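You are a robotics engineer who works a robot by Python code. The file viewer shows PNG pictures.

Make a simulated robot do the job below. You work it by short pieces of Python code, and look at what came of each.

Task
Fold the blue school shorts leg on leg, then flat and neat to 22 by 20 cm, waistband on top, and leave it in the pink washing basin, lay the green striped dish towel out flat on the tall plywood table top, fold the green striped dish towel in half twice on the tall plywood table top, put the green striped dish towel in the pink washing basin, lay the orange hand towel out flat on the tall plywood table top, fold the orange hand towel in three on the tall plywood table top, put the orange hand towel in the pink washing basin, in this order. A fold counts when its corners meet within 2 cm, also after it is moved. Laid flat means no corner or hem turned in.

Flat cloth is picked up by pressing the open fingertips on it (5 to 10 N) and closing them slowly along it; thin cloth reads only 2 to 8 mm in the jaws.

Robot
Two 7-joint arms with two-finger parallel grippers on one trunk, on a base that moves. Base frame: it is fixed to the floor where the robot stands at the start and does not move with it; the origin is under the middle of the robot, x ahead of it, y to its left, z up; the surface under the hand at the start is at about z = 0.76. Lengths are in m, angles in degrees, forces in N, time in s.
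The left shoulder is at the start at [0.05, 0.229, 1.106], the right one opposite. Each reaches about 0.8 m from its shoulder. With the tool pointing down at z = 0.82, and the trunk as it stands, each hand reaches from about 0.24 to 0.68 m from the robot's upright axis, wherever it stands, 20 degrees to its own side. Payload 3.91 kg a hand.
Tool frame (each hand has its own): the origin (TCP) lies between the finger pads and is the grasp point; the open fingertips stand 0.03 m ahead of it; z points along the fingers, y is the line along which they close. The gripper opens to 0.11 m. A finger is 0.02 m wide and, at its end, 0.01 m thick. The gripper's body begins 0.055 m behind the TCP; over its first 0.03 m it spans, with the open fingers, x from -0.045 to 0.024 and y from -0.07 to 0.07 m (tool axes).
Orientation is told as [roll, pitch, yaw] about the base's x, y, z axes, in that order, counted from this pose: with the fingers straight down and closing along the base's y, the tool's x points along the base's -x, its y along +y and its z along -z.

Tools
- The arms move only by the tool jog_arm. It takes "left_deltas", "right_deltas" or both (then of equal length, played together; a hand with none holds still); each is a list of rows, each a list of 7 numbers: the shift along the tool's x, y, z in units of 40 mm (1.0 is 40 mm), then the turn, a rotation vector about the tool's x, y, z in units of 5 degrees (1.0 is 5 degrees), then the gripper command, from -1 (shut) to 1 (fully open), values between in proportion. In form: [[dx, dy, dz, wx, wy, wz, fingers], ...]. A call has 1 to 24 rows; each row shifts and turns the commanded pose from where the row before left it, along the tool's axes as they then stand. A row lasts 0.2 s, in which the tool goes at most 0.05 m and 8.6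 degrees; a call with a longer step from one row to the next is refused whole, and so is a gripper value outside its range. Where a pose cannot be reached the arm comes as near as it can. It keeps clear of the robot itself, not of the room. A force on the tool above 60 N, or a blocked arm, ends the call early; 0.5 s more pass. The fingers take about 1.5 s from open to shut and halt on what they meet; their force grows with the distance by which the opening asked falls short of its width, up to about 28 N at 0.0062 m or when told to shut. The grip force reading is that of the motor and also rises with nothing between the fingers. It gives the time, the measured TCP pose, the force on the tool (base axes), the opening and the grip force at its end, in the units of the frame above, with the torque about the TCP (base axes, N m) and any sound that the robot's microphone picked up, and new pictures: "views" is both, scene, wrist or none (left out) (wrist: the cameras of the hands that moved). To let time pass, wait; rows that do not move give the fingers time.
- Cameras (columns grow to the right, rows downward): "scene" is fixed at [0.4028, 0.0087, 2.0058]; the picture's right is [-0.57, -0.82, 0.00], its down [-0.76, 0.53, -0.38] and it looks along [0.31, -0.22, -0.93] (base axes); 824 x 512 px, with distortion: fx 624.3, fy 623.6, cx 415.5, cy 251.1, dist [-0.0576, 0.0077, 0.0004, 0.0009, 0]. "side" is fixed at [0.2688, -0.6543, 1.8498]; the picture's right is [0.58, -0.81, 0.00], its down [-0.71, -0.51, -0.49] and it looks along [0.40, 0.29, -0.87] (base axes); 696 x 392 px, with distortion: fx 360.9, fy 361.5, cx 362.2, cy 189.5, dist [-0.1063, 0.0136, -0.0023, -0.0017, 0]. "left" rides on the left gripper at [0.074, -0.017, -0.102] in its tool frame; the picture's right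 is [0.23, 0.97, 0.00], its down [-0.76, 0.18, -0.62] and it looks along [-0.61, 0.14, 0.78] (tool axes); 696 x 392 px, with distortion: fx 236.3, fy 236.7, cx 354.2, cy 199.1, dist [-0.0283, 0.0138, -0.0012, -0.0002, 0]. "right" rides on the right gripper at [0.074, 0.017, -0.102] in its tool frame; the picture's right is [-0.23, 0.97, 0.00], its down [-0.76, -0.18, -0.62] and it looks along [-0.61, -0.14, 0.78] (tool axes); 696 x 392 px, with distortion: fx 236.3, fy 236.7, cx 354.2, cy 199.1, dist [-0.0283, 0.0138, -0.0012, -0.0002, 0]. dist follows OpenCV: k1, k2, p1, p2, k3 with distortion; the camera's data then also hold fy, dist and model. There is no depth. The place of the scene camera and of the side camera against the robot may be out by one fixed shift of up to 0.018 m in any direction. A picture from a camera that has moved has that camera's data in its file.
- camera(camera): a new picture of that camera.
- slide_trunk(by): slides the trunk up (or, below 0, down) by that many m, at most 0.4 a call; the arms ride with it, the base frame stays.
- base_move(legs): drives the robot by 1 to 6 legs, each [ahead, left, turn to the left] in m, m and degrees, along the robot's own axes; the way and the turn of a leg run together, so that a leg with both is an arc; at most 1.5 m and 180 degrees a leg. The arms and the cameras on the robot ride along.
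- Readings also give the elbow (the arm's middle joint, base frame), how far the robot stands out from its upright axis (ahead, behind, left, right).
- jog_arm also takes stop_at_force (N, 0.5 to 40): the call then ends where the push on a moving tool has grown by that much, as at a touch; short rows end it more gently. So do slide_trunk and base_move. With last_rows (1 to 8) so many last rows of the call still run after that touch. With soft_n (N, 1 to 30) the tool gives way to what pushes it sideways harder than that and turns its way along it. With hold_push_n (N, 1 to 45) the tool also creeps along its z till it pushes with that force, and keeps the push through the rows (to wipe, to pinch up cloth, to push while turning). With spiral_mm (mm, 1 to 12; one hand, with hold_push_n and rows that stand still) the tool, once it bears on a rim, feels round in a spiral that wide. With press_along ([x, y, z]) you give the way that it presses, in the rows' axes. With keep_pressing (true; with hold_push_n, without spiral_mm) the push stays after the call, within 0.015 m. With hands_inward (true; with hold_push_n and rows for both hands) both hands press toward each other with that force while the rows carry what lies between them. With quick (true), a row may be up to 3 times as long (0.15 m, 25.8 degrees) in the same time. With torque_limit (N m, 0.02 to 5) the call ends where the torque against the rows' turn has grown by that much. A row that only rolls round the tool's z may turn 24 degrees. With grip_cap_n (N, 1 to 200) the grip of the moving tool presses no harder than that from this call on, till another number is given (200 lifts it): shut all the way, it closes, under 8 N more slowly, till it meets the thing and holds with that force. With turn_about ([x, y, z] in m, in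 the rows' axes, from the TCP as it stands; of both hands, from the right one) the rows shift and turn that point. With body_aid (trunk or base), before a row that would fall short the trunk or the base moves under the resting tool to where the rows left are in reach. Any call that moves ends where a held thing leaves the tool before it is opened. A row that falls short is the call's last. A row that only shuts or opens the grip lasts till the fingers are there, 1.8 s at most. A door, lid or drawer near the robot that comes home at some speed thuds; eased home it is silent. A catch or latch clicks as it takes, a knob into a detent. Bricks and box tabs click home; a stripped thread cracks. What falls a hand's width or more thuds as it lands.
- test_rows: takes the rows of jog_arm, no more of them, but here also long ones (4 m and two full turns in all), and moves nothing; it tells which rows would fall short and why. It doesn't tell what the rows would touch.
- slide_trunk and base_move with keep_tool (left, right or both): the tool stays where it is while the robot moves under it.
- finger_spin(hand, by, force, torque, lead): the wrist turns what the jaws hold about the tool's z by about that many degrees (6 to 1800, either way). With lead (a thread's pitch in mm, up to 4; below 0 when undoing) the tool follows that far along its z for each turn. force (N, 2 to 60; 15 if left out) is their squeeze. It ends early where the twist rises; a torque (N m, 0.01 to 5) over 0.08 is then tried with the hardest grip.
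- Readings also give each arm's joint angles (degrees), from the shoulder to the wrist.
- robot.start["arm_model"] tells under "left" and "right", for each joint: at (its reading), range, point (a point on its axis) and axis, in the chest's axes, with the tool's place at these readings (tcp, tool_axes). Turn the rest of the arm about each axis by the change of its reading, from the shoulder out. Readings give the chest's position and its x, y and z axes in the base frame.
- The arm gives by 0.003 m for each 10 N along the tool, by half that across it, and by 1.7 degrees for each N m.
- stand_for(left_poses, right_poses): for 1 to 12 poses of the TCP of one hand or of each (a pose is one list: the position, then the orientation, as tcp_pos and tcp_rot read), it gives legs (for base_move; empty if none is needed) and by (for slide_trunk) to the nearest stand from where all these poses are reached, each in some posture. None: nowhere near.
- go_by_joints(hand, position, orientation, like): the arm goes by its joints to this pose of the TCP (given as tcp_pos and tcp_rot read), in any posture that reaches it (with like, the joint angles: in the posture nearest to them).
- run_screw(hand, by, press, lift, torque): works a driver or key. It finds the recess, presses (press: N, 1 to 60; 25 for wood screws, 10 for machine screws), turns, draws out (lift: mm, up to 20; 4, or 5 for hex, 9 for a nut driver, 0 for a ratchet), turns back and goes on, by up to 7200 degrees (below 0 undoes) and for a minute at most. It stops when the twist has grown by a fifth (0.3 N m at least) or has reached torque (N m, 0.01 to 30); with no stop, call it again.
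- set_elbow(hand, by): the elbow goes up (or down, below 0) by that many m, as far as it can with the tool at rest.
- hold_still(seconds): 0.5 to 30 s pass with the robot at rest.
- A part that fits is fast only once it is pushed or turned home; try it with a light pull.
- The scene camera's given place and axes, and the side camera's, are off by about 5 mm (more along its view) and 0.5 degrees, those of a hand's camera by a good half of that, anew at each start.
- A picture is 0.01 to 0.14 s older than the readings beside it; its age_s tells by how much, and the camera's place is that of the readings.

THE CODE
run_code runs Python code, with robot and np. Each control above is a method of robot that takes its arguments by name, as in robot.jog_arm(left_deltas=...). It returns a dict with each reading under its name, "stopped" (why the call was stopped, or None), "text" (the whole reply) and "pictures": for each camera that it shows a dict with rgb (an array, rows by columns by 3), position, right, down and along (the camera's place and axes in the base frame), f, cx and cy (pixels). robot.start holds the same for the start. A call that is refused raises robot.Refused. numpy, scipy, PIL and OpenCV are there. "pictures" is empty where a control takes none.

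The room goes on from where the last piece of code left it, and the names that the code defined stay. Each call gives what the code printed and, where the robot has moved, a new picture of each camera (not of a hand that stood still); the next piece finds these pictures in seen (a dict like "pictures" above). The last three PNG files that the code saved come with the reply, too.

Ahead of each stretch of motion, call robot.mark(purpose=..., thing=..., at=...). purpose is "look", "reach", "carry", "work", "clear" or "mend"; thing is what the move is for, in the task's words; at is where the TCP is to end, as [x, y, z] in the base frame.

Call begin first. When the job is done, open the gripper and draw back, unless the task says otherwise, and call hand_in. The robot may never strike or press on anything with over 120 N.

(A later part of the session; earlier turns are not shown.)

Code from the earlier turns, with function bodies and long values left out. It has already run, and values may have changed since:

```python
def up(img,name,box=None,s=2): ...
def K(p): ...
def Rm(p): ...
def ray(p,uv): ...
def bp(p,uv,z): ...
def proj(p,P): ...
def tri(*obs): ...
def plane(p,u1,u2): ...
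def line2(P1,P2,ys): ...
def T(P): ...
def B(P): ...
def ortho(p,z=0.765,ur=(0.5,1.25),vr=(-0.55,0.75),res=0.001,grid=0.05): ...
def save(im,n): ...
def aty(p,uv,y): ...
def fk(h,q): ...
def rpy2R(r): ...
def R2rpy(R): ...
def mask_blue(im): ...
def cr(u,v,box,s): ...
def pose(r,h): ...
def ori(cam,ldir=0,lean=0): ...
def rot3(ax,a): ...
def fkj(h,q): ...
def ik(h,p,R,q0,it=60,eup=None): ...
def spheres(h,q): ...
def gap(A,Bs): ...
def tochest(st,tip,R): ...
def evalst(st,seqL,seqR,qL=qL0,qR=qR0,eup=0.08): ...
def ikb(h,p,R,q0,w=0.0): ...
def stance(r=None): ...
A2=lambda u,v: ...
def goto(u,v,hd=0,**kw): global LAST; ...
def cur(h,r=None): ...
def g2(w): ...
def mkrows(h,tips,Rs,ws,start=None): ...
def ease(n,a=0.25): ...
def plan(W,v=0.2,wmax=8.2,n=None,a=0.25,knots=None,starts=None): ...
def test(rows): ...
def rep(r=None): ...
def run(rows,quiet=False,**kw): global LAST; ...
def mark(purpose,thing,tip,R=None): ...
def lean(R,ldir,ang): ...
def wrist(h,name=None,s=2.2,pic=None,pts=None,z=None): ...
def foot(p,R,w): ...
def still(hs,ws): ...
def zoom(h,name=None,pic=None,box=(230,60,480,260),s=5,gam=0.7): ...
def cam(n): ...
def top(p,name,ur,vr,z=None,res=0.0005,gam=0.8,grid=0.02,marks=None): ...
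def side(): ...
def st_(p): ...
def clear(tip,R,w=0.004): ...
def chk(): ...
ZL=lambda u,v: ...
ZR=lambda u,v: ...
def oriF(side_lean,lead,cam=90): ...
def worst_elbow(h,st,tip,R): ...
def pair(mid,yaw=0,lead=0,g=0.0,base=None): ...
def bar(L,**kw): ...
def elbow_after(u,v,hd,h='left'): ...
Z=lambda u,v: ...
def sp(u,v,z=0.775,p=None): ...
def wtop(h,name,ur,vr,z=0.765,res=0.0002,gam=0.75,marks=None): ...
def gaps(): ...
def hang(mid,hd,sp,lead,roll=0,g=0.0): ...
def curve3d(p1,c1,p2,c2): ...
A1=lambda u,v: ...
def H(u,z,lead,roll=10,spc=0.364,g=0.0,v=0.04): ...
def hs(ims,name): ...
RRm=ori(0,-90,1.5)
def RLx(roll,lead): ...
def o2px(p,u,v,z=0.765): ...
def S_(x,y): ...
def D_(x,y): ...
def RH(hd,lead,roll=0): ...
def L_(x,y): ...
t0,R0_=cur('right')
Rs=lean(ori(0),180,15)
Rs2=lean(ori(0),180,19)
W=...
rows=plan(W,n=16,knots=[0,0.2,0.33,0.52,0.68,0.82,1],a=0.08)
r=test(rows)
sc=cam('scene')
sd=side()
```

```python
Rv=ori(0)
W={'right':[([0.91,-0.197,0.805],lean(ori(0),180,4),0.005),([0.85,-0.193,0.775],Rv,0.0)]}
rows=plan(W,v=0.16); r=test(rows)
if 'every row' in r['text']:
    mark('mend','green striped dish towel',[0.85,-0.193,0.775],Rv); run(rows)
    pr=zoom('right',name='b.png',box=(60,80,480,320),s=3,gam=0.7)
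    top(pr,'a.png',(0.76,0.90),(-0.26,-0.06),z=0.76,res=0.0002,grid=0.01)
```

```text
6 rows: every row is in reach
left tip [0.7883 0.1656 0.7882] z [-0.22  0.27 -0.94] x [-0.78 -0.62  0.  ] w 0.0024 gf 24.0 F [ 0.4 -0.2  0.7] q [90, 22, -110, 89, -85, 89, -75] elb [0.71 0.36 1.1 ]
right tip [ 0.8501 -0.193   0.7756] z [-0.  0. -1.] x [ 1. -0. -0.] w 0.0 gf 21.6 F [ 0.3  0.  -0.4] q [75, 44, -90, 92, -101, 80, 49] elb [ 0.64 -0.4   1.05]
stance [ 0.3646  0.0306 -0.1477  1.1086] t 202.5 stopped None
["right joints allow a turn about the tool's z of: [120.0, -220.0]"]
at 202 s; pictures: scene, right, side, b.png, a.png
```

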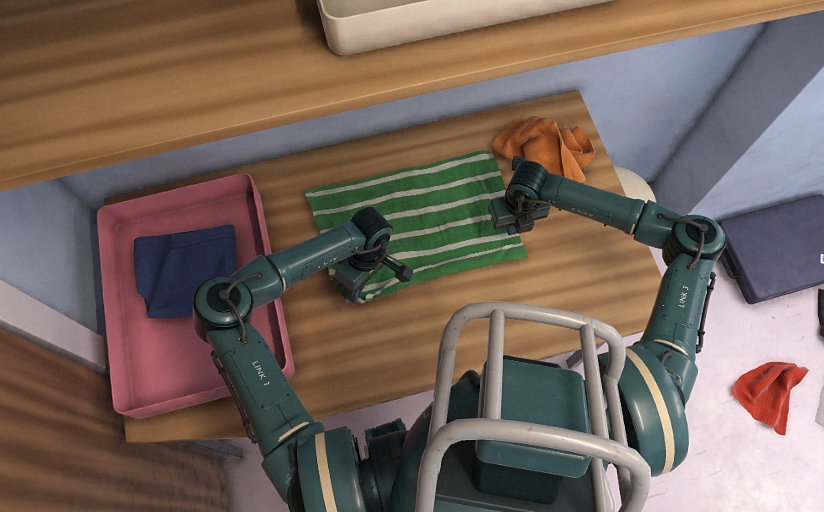

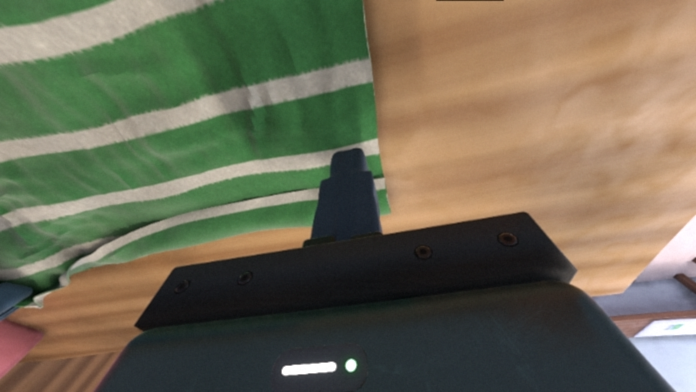

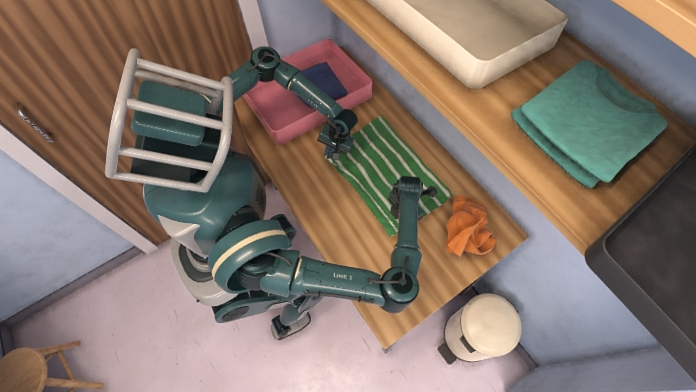

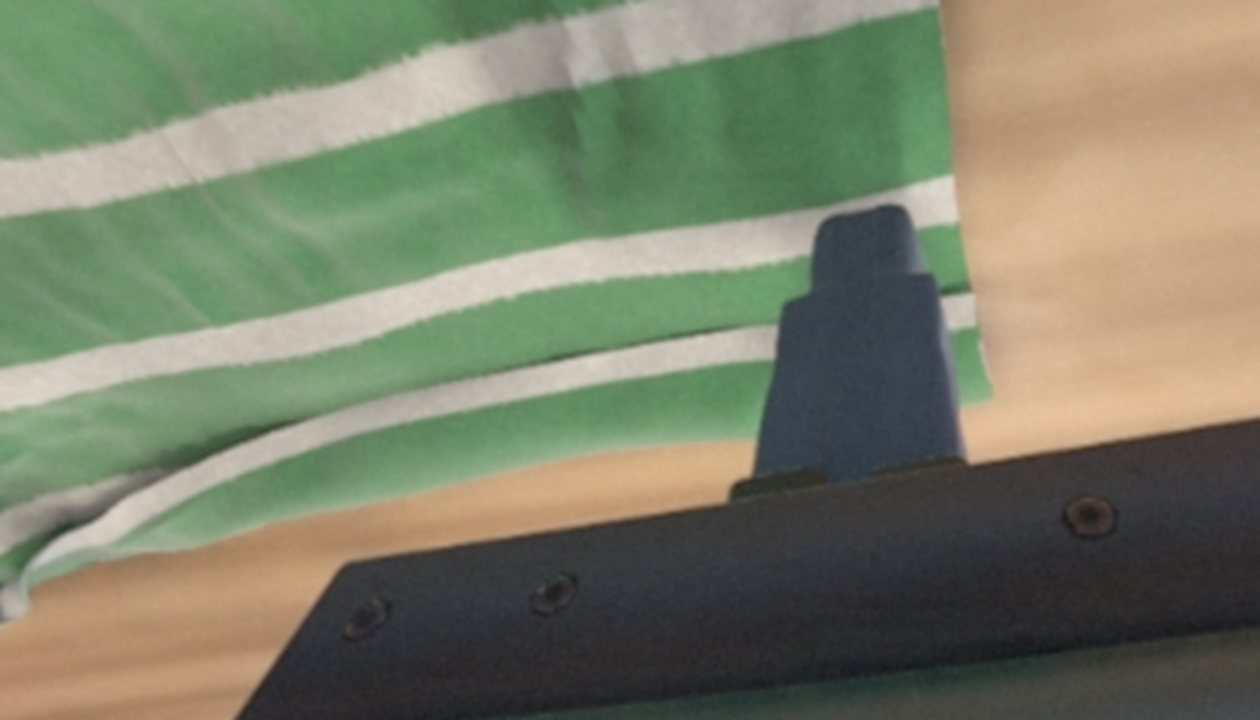

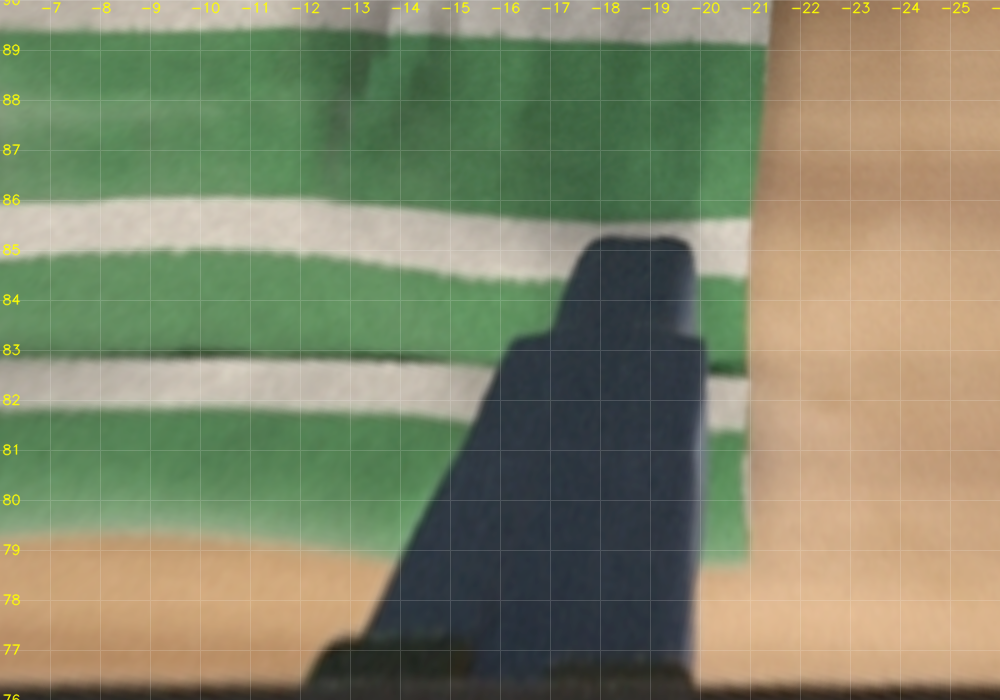

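```python
W={'left':[([0.789,0.165,0.776],RH(-52,-13),0.0),([0.790,0.1635,0.7675],RH(-52,-1),0.0)]}
rows=plan(W,n=5); r=test(rows)
if 'every row' in r['text']:
    mark('mend','green striped dish towel',[0.790,0.1635,0.764],RH(-52,0)); run(rows,quiet=True)
    run(still(['left'],[0.0]*4),hold_push_n=5)
    pl=zoom('left',name='c.png',box=(240,50,480,240),s=5,gam=0.6)
    sc=cam('scene'); up(sc['rgb'],'a.png',(300,230,430,340),8)
```

```text
5 rows: every row is in reach
left tip [0.7901 0.1634 0.7662] z [-0.01  0.02 -1.  ] x [-0.79 -0.61 -0.  ] w 0.0024 gf 24.0 F [-0.5  0.7  4.2] q [87, 34, -109, 104, -97, 72, -72] elb [0.68 0.42 1.09]
right tip [ 0.8499 -0.1929  0.7759] z [-0.  0. -1.] x [ 1. -0. -0.] w 0.0 gf 22.0 F [ 0.4 -0.2 -0.4] q [75, 44, -90, 92, -101, 80, 49] elb [ 0.64 -0.4   1.05]
stance [ 0.3644  0.0307 -0.1477  1.1086] t 205.1 stopped None
["left joints allow a turn about the tool's z of: [100.0, -240.0]"]
at 205 s; pictures: scene, left, side, c.png, a.png
```

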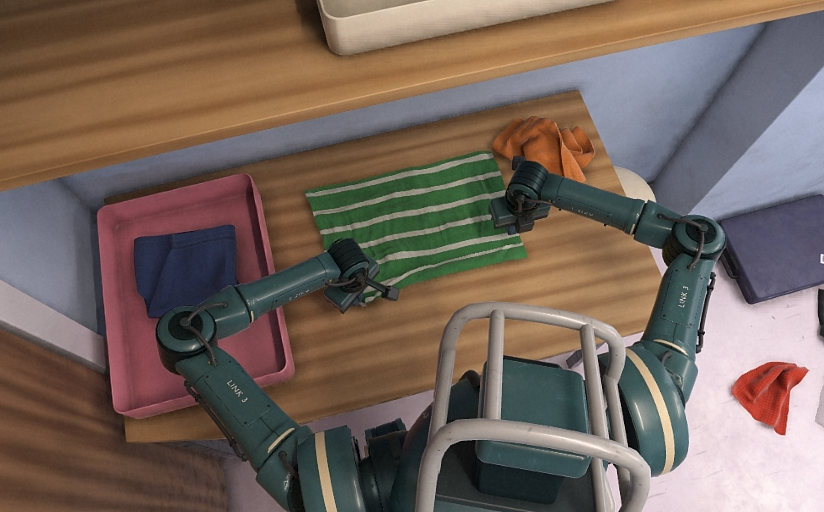

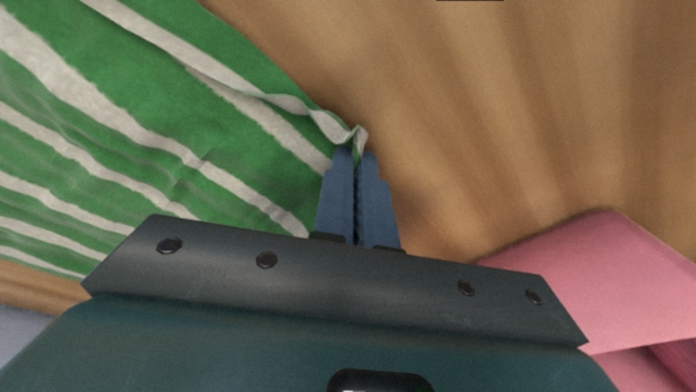

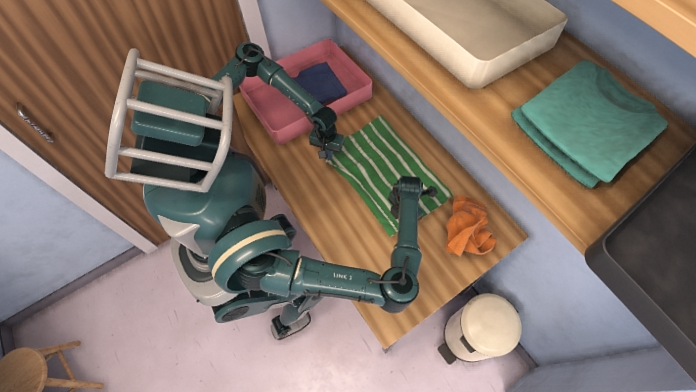

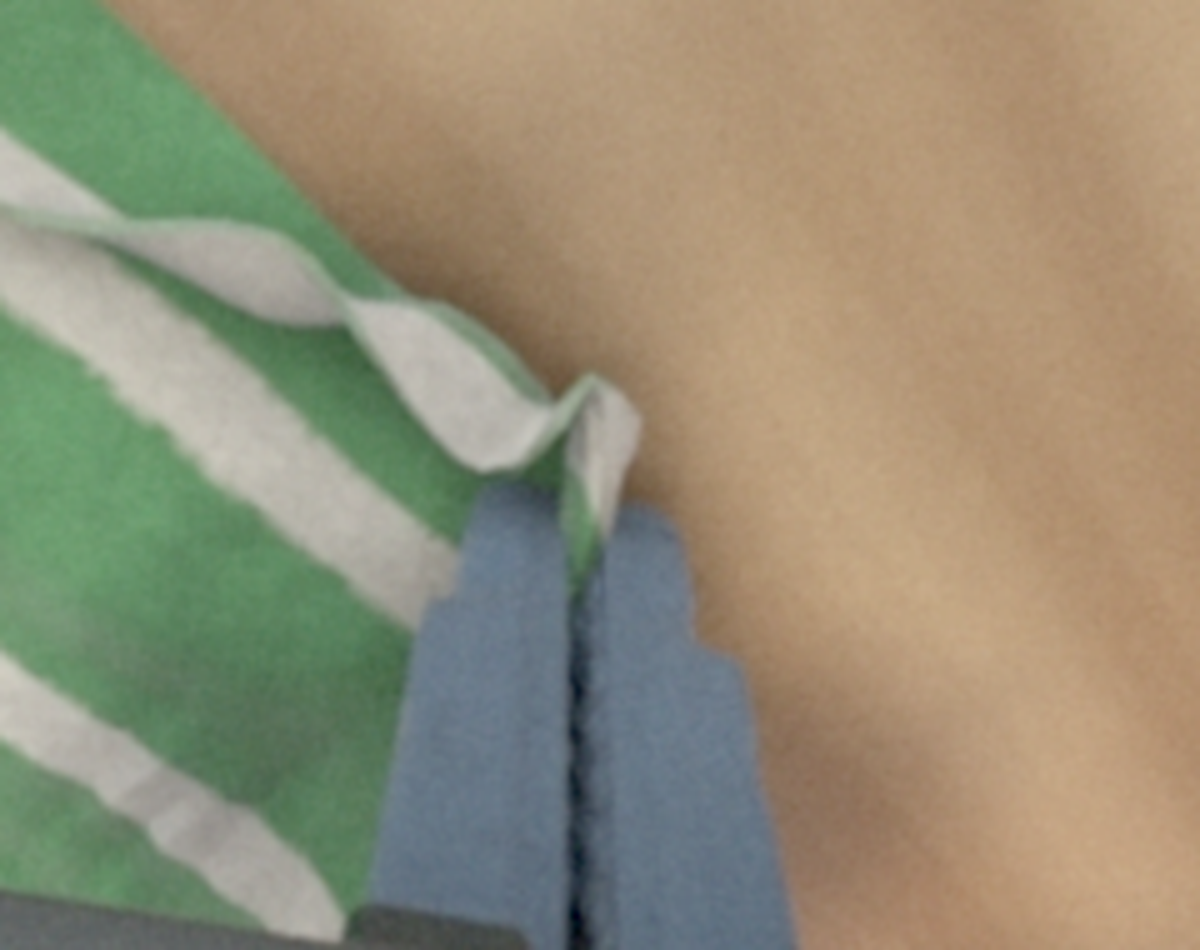

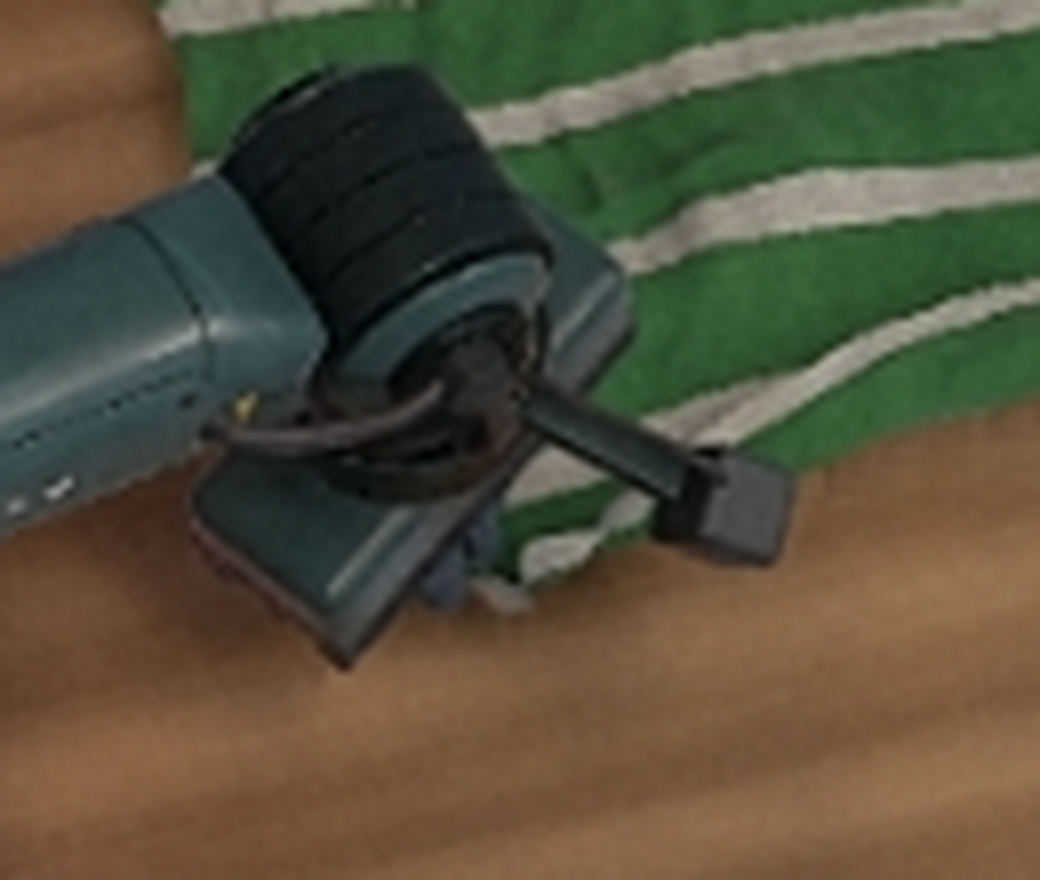

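```python
ws=[0.0,0.007,0.012,0.017,0.022,0.027,0.027]
sh=[0,0.002,0.0025,0.0025,0.0025,0.0025,0]
run({'left':[[0,s/0.04,0,0,0,0,g2(w)] for s,w in zip(sh,ws)]},hold_push_n=5)
pl=zoom('left',name='c.png',box=(240,50,480,240),s=5,gam=0.6)
sc=cam('scene'); up(sc['rgb'],'a.png',(300,230,430,340),8)
```

```text
left tip [0.7829 0.1729 0.7644] z [-0.01  0.01 -1.  ] x [-0.79 -0.61 -0.  ] w 0.0272 gf 0.1 F [-0.2  1.   4.8] q [87, 37, -110, 106, -98, 71, -71] elb [0.67 0.43 1.09]
right tip [ 0.8499 -0.1929  0.7759] z [-0.  0. -1.] x [ 1. -0. -0.] w 0.0 gf 21.6 F [ 0.3 -0.3 -0.3] q [75, 44, -90, 92, -101, 80, 49] elb [ 0.64 -0.4   1.05]
stance [ 0.3643  0.0307 -0.1423  1.1086] t 207.3 stopped None
["left joints allow a turn about the tool's z of: [100.0, -240.0]"]
at 208 s; pictures: scene, left, side, c.png, a.png
```

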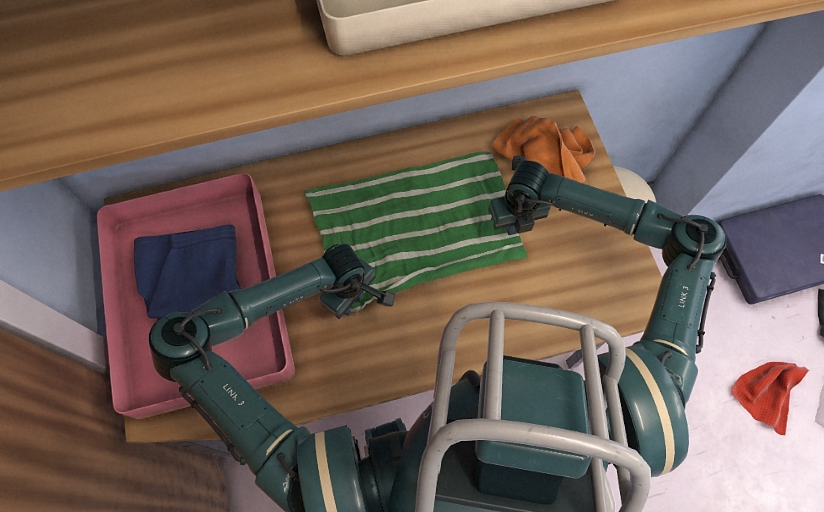

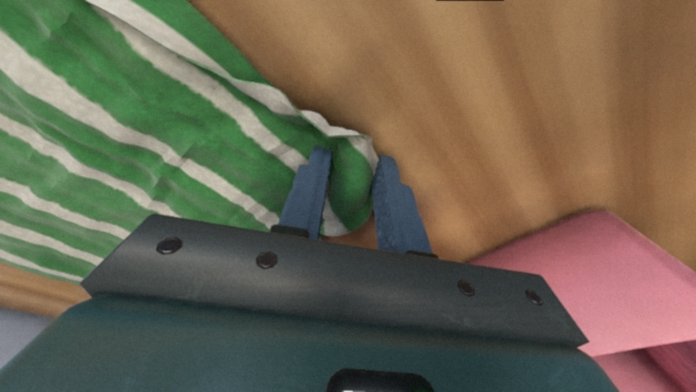

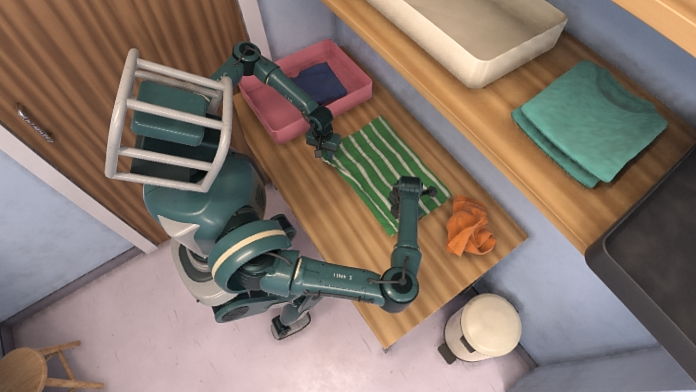

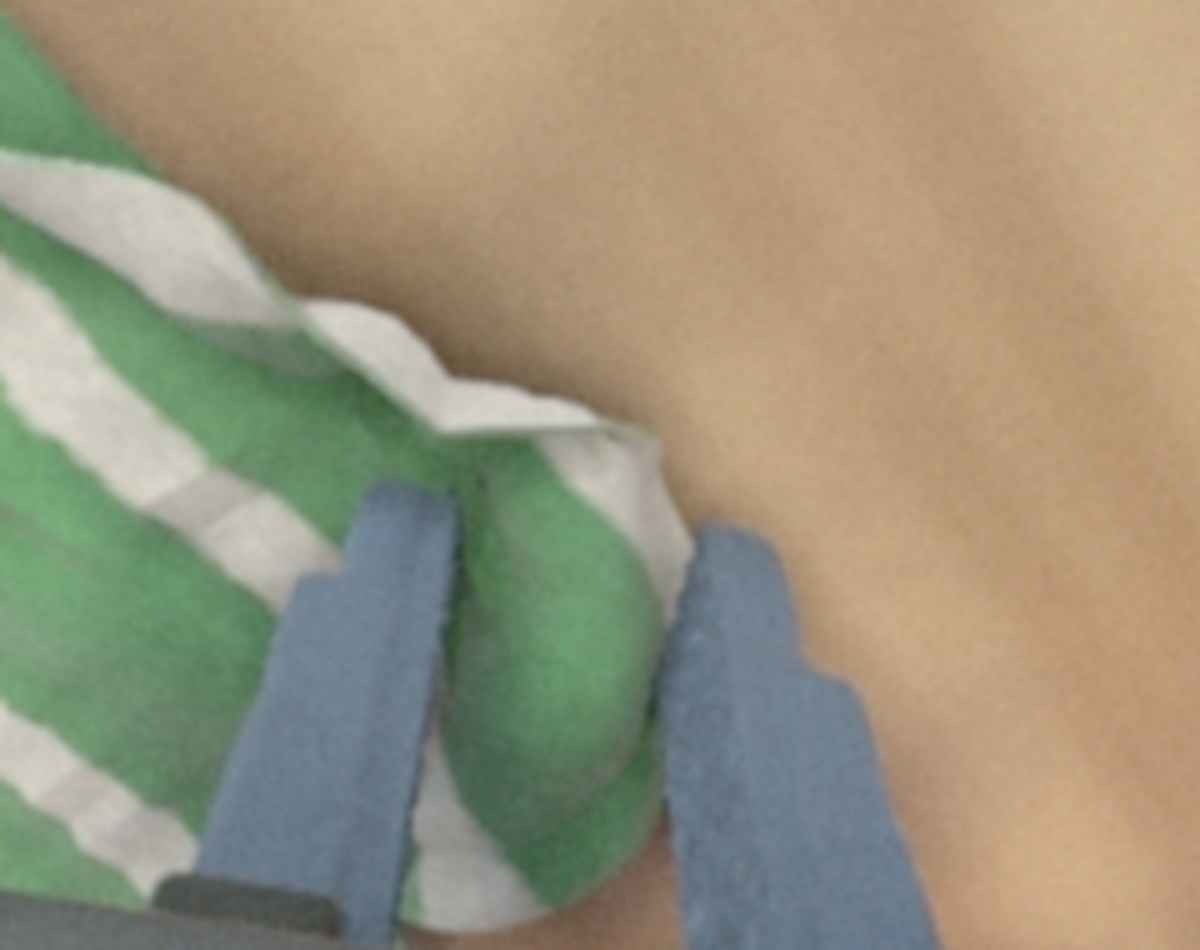

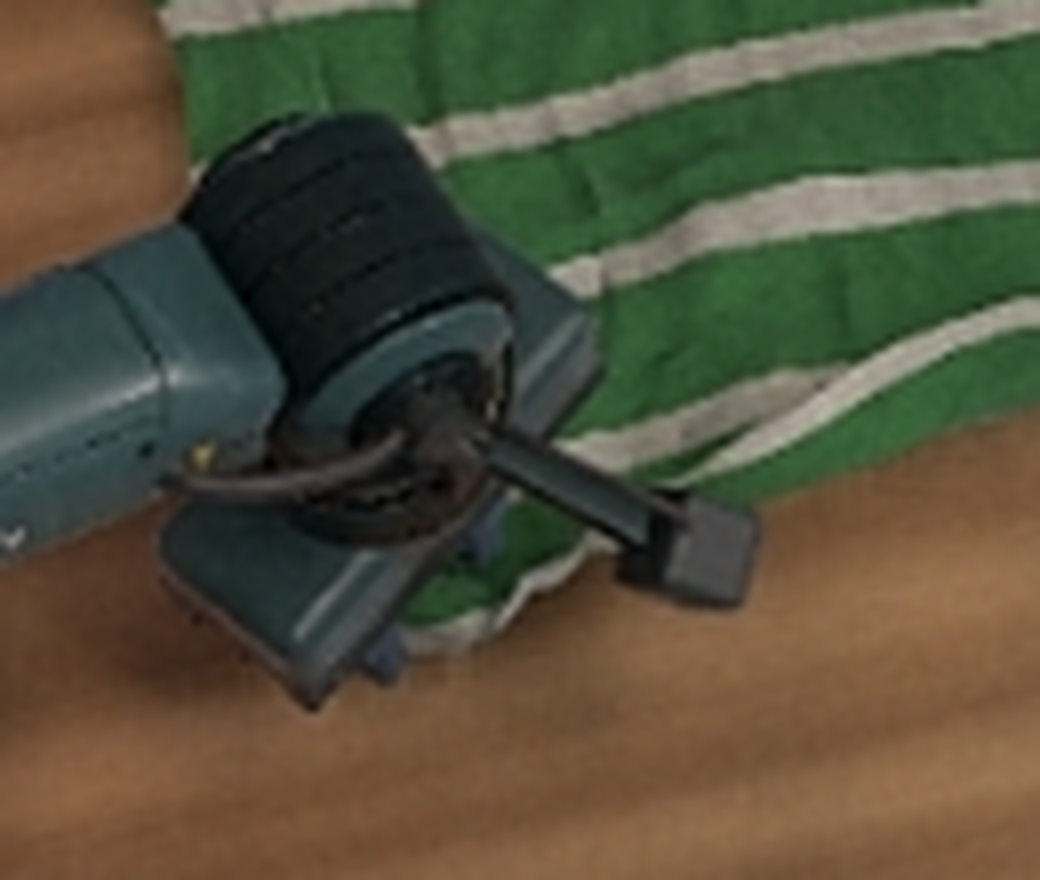

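```python
ws=[0.031,0.035,0.039,0.039]
sh=[0.002,0.002,0.002,0]
run({'left':[[0,s/0.04,0,0,0,0,g2(w)] for s,w in zip(sh,ws)]},hold_push_n=5)
pl=zoom('left',name='c.png',box=(240,50,480,240),s=5,gam=0.6)
sc=cam('scene'); top(sc,'a.png',(0.70,1.12),(-0.28,0.28),res=0.0005)
```

```text
left tip [0.7801 0.1771 0.7645] z [-0.    0.02 -1.  ] x [-0.79 -0.61 -0.01] w 0.0394 gf 0.2 F [ 0.8 -0.9  5. ] q [87, 38, -110, 107, -99, 71, -71] elb [0.67 0.43 1.09]
right tip [ 0.8499 -0.193   0.7759] z [-0.  0. -1.] x [ 1. -0. -0.] w 0.0 gf 21.3 F [ 0.2 -0.  -0.2] q [75, 44, -90, 92, -101, 80, 49] elb [ 0.64 -0.4   1.05]
stance [ 0.3645  0.0306 -0.1477  1.1086] t 208.5 stopped None
["left joints allow a turn about the tool's z of: [100.0, -240.0]"]
at 209 s; pictures: scene, left, side, c.png, a.png
```

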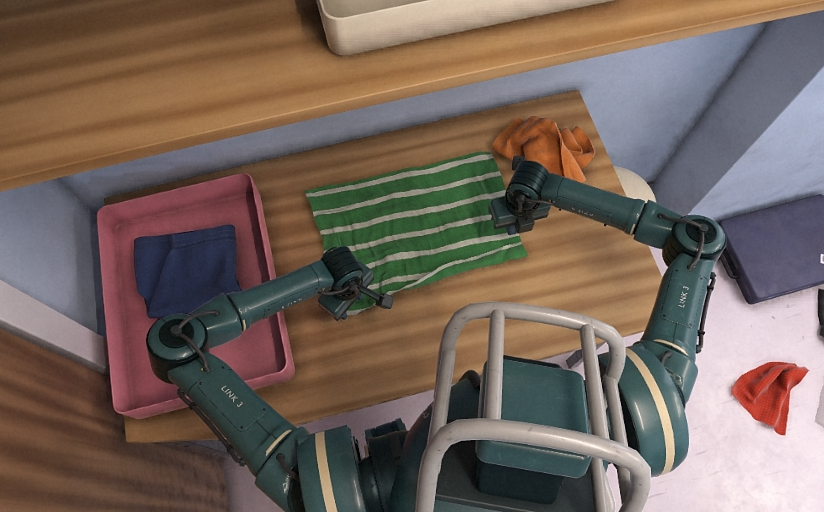

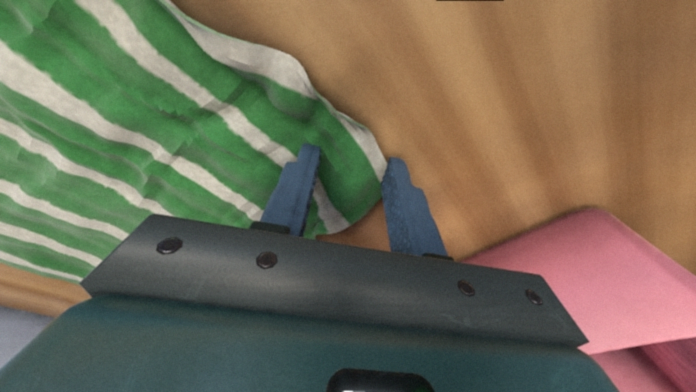

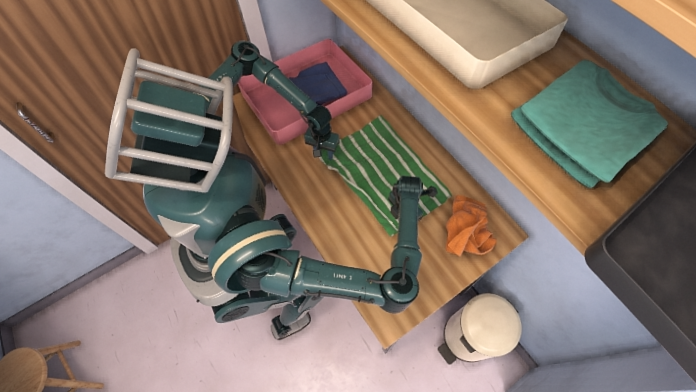

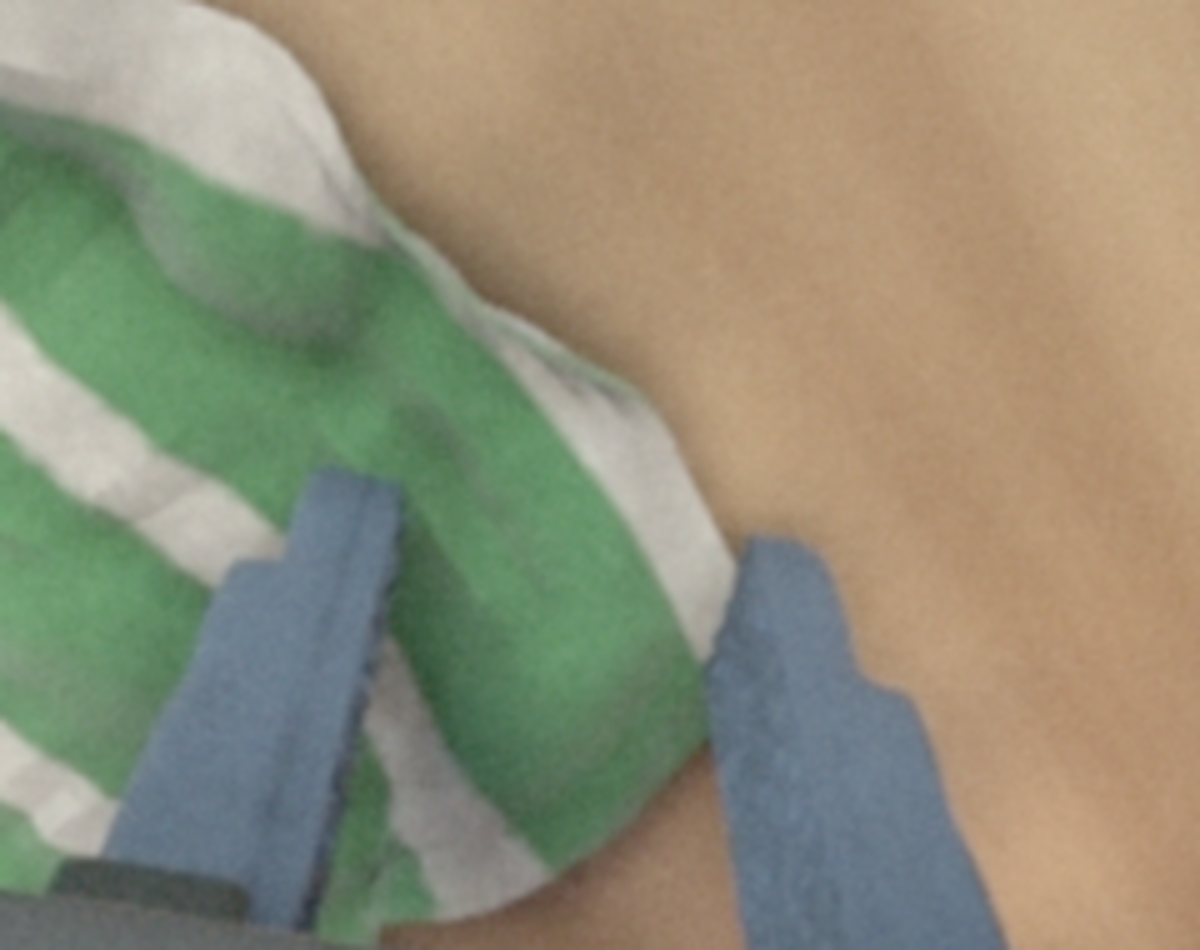

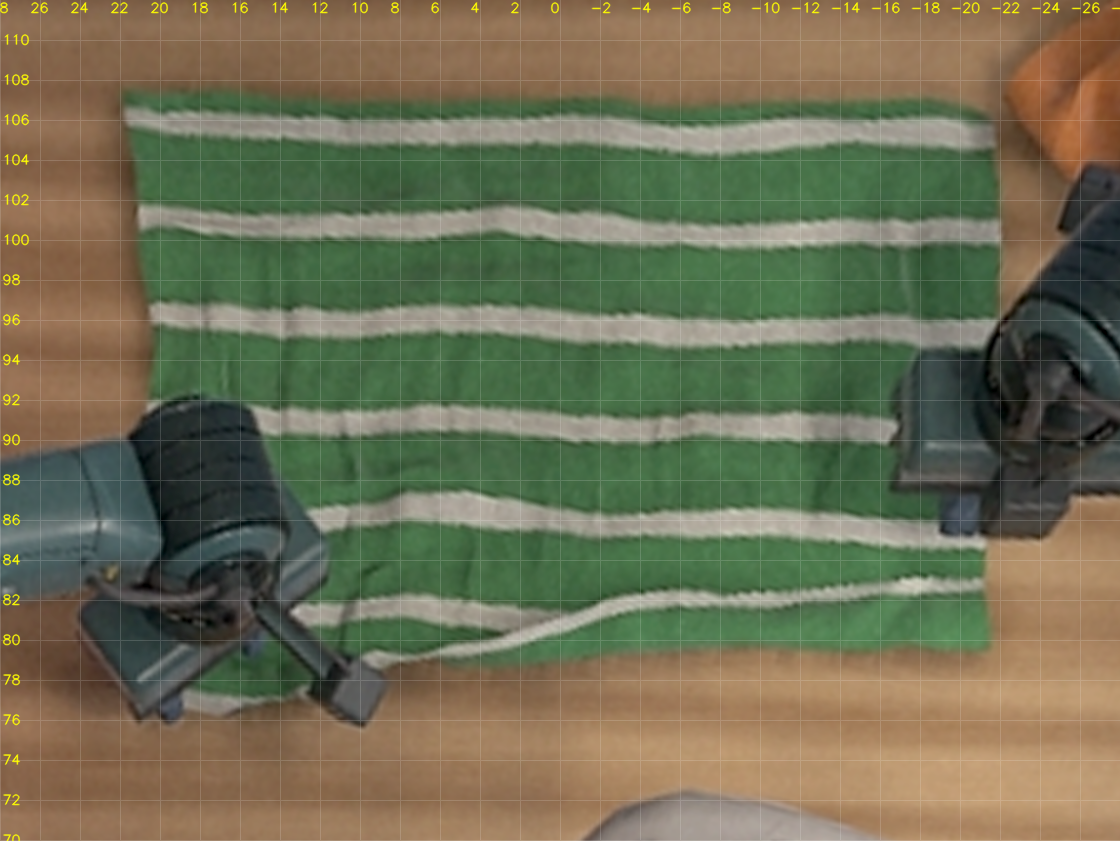

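```python
Rz=lean(ori(-15),-90,9)
W={'right':[([0.84,-0.10,0.80],lean(ori(-7),-90,5),0.0),([0.829,-0.005,0.79],Rz,0.0),([0.825,0.002,0.7645],Rz,0.0),([0.799,-0.012,0.7625],Rz,0.0),([0.788,-0.06,0.762],Rz,0.0)]}
rows=plan(W,n=17,knots=[0,0.22,0.44,0.6,0.78,1],a=0.1); r=test(rows); gaps()
if 'every row' in r['text']:
    mark('mend','green striped dish towel',[0.788,-0.06,0.762],Rz); run(rows)
    pr=zoom('right',name='b.png',box=(120,60,600,300),s=2.7,gam=0.7)
    sc=cam('scene'); top(sc,'a.png',(0.70,1.12),(-0.28,0.28),res=0.0005)
```

```text
17 rows: every row is in reach
gap min 0.045 ik err 0.0 end q [  87.   38. -110.  107.  -99.   71.  -71.] [  70.   36.  -89.  103. -105.   75.   83.]
left tip [0.7801 0.1773 0.7645] z [-0.    0.02 -1.  ] x [-0.79 -0.61 -0.01] w 0.0394 gf 0.4 F [ 0.5 -0.6  5.1] q [88, 38, -110, 107, -99, 71, -71] elb [0.67 0.43 1.09]
right tip [ 0.787  -0.0601  0.7621] z [-0.    0.15 -0.99] x [ 0.97 -0.25 -0.04] w 0.0 gf 23.0 F [ 0.8 -0.2  0.1] q [71, 36, -90, 104, -104, 75, 83] elb [ 0.66 -0.36  1.02]
stance [ 0.3645  0.0306 -0.1477  1.1049] t 212.3 stopped None
["right joints allow a turn about the tool's z of: [90.0, -250.0]"]
at 212 s; pictures: scene, right, side, b.png, a.png
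```

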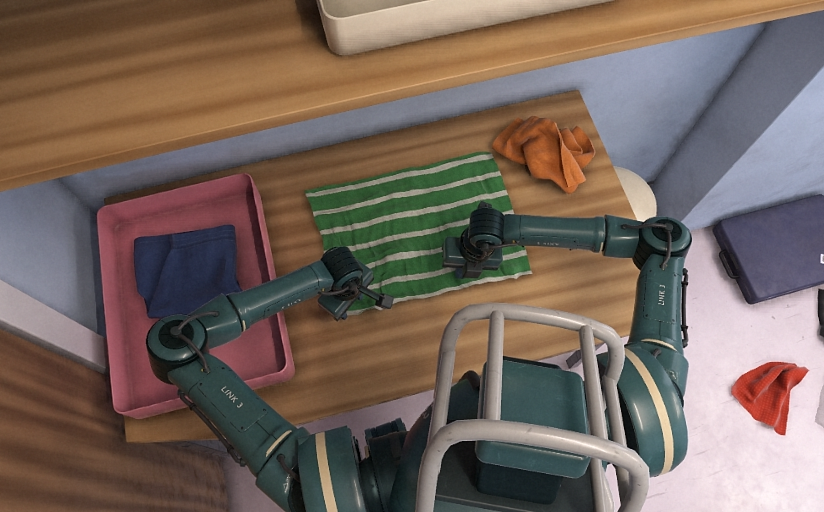

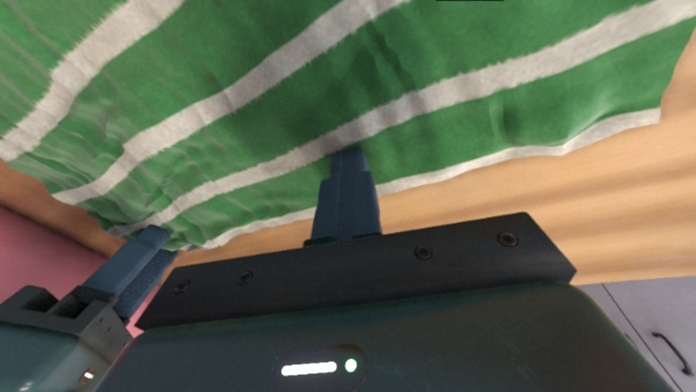

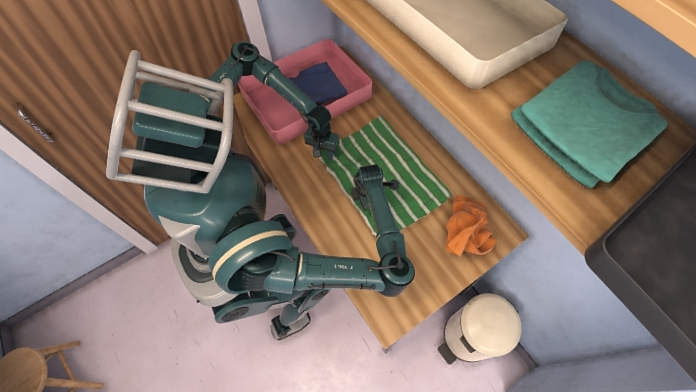

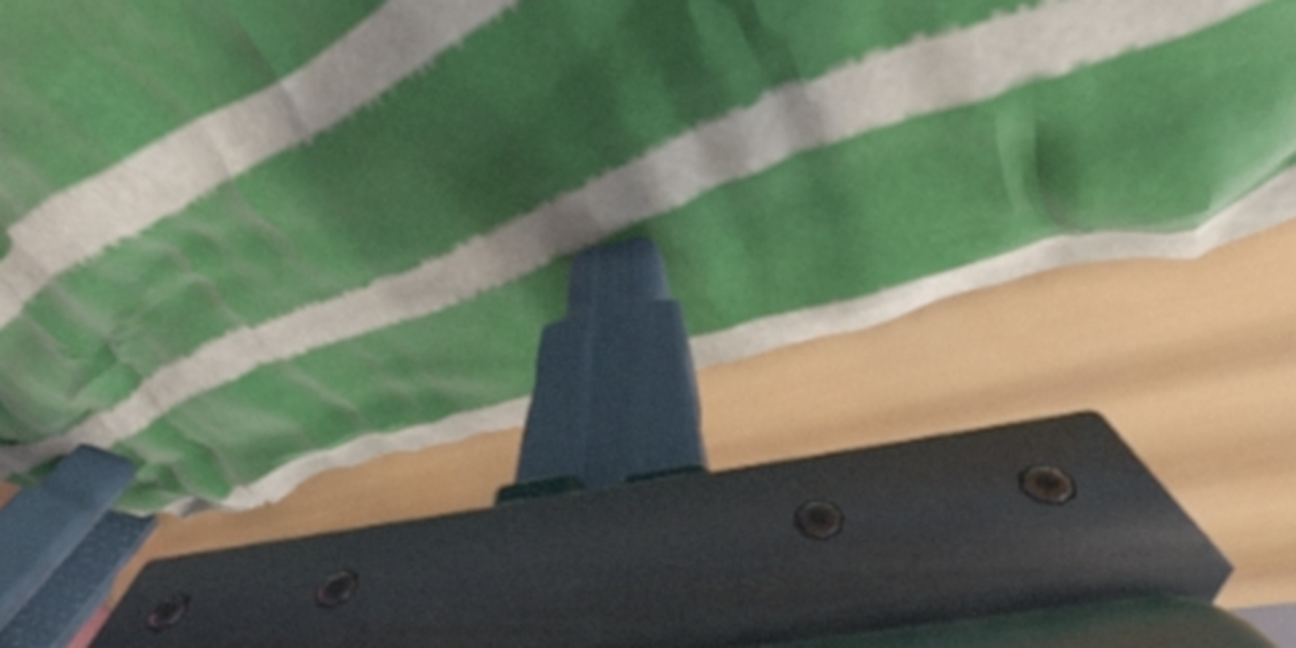

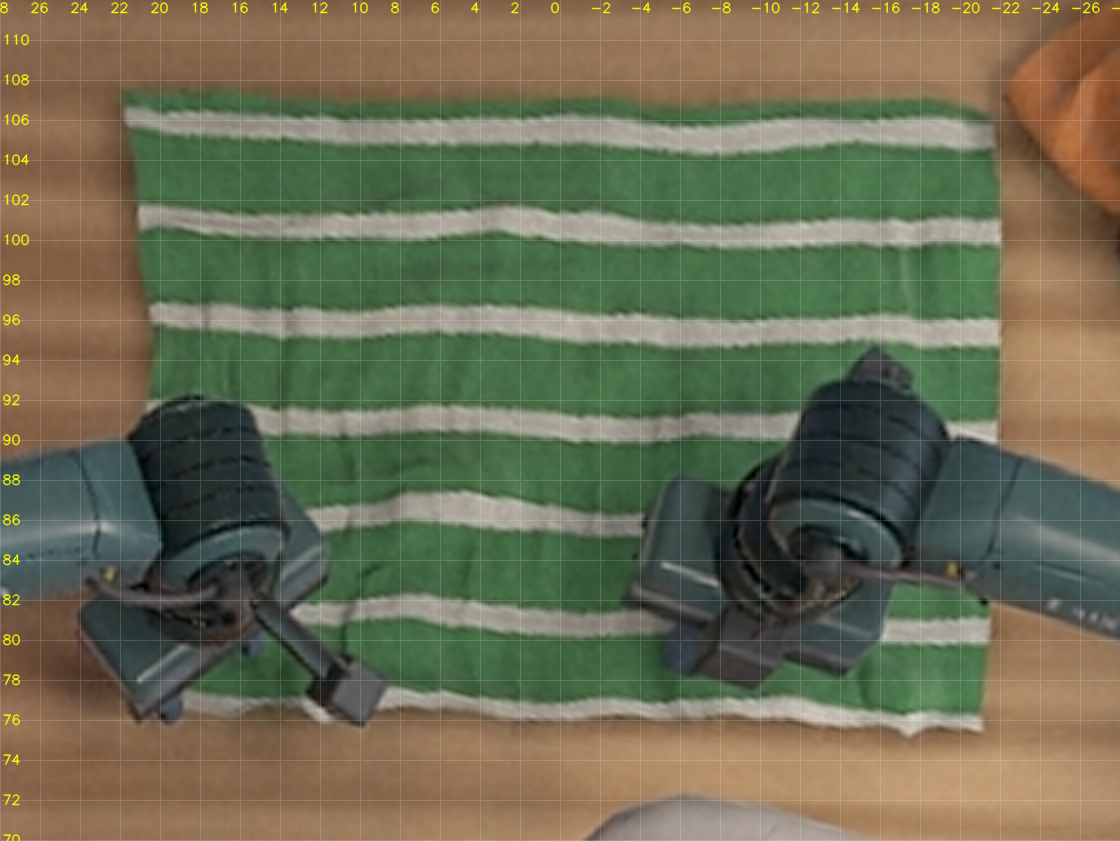

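```python
rep()
W={'left':[([0.780,0.177,0.785],None,0.04),([0.80,0.19,0.835],ori(-150,0,6),0.045)],
   'right':[([0.785,-0.062,0.783],None,0.01),([0.775,-0.05,0.83],ori(-5,-90,4),0.04)]}
rows=plan(W,v=0.09); r=test(rows); gaps()
if 'every row' in r['text']:
    mark('clear','green striped dish towel',[0.80,0.19,0.835]); run(rows)
    pl=zoom('left',name='c.png',box=(200,10,480,220),s=4.5,gam=0.6)
    sc=cam('scene'); top(sc,'a.png',(0.70,1.12),(-0.28,0.28),res=0.0005)
    top(pl,'b.png',(0.73,0.89),(0.06,0.25),z=0.765,res=0.0002,grid=0.01)
```

```text
left tip [0.7801 0.1773 0.7645] z [-0.    0.02 -1.  ] x [-0.79 -0.61 -0.01] w 0.0394 gf 0.4 F [ 0.5 -0.6  5.1] q [88, 38, -110, 107, -99, 71, -71] elb [0.67 0.43 1.09]
right tip [ 0.787  -0.0601  0.7621] z [-0.    0.15 -0.99] x [ 0.97 -0.25 -0.04] w 0.0 gf 23.0 F [ 0.8 -0.2  0.1] q [71, 36, -90, 104, -104, 75, 83] elb [ 0.66 -0.36  1.02]
stance [ 0.3645  0.0306 -0.1477  1.1049] t 212.3 stopped None
["right joints allow a turn about the tool's z of: [90.0, -250.0]"]
5 rows: every row is in reach
gap min 0.105 ik err 0.0 end q [  94.   39. -104.  102.  -84.   81.  -89.] [ 79.  33. -88. 109. -99.  86.  80.]
left tip [0.7996 0.1905 0.8329] z [-0.11 -0.   -0.99] x [-0.86 -0.51  0.1 ] w 0.0452 gf 0.0 F [-0.  -0.2  0.4] q [93, 39, -104, 101, -84, 81, -89] elb [0.67 0.44 1.12]
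right tip [ 0.7761 -0.0501  0.8295] z [ 0.    0.07 -1.  ] x [ 1.   -0.09 -0.01] w 0.0401 gf 0.0 F [ 0.4 -0.4  0. ] q [79, 33, -87, 108, -99, 86, 80] elb [ 0.68 -0.35  1.05]
stance [ 0.3647  0.0308 -0.1477  1.1049] t 213.8 stopped None
["left joints allow a turn about the tool's z of: [80.0, -260.0]", "right joints allow a turn about the tool's z of: [90.0, -250.0]"]
at 214 s; pictures: scene, right, left, side, c.png, a.png, b.png
```

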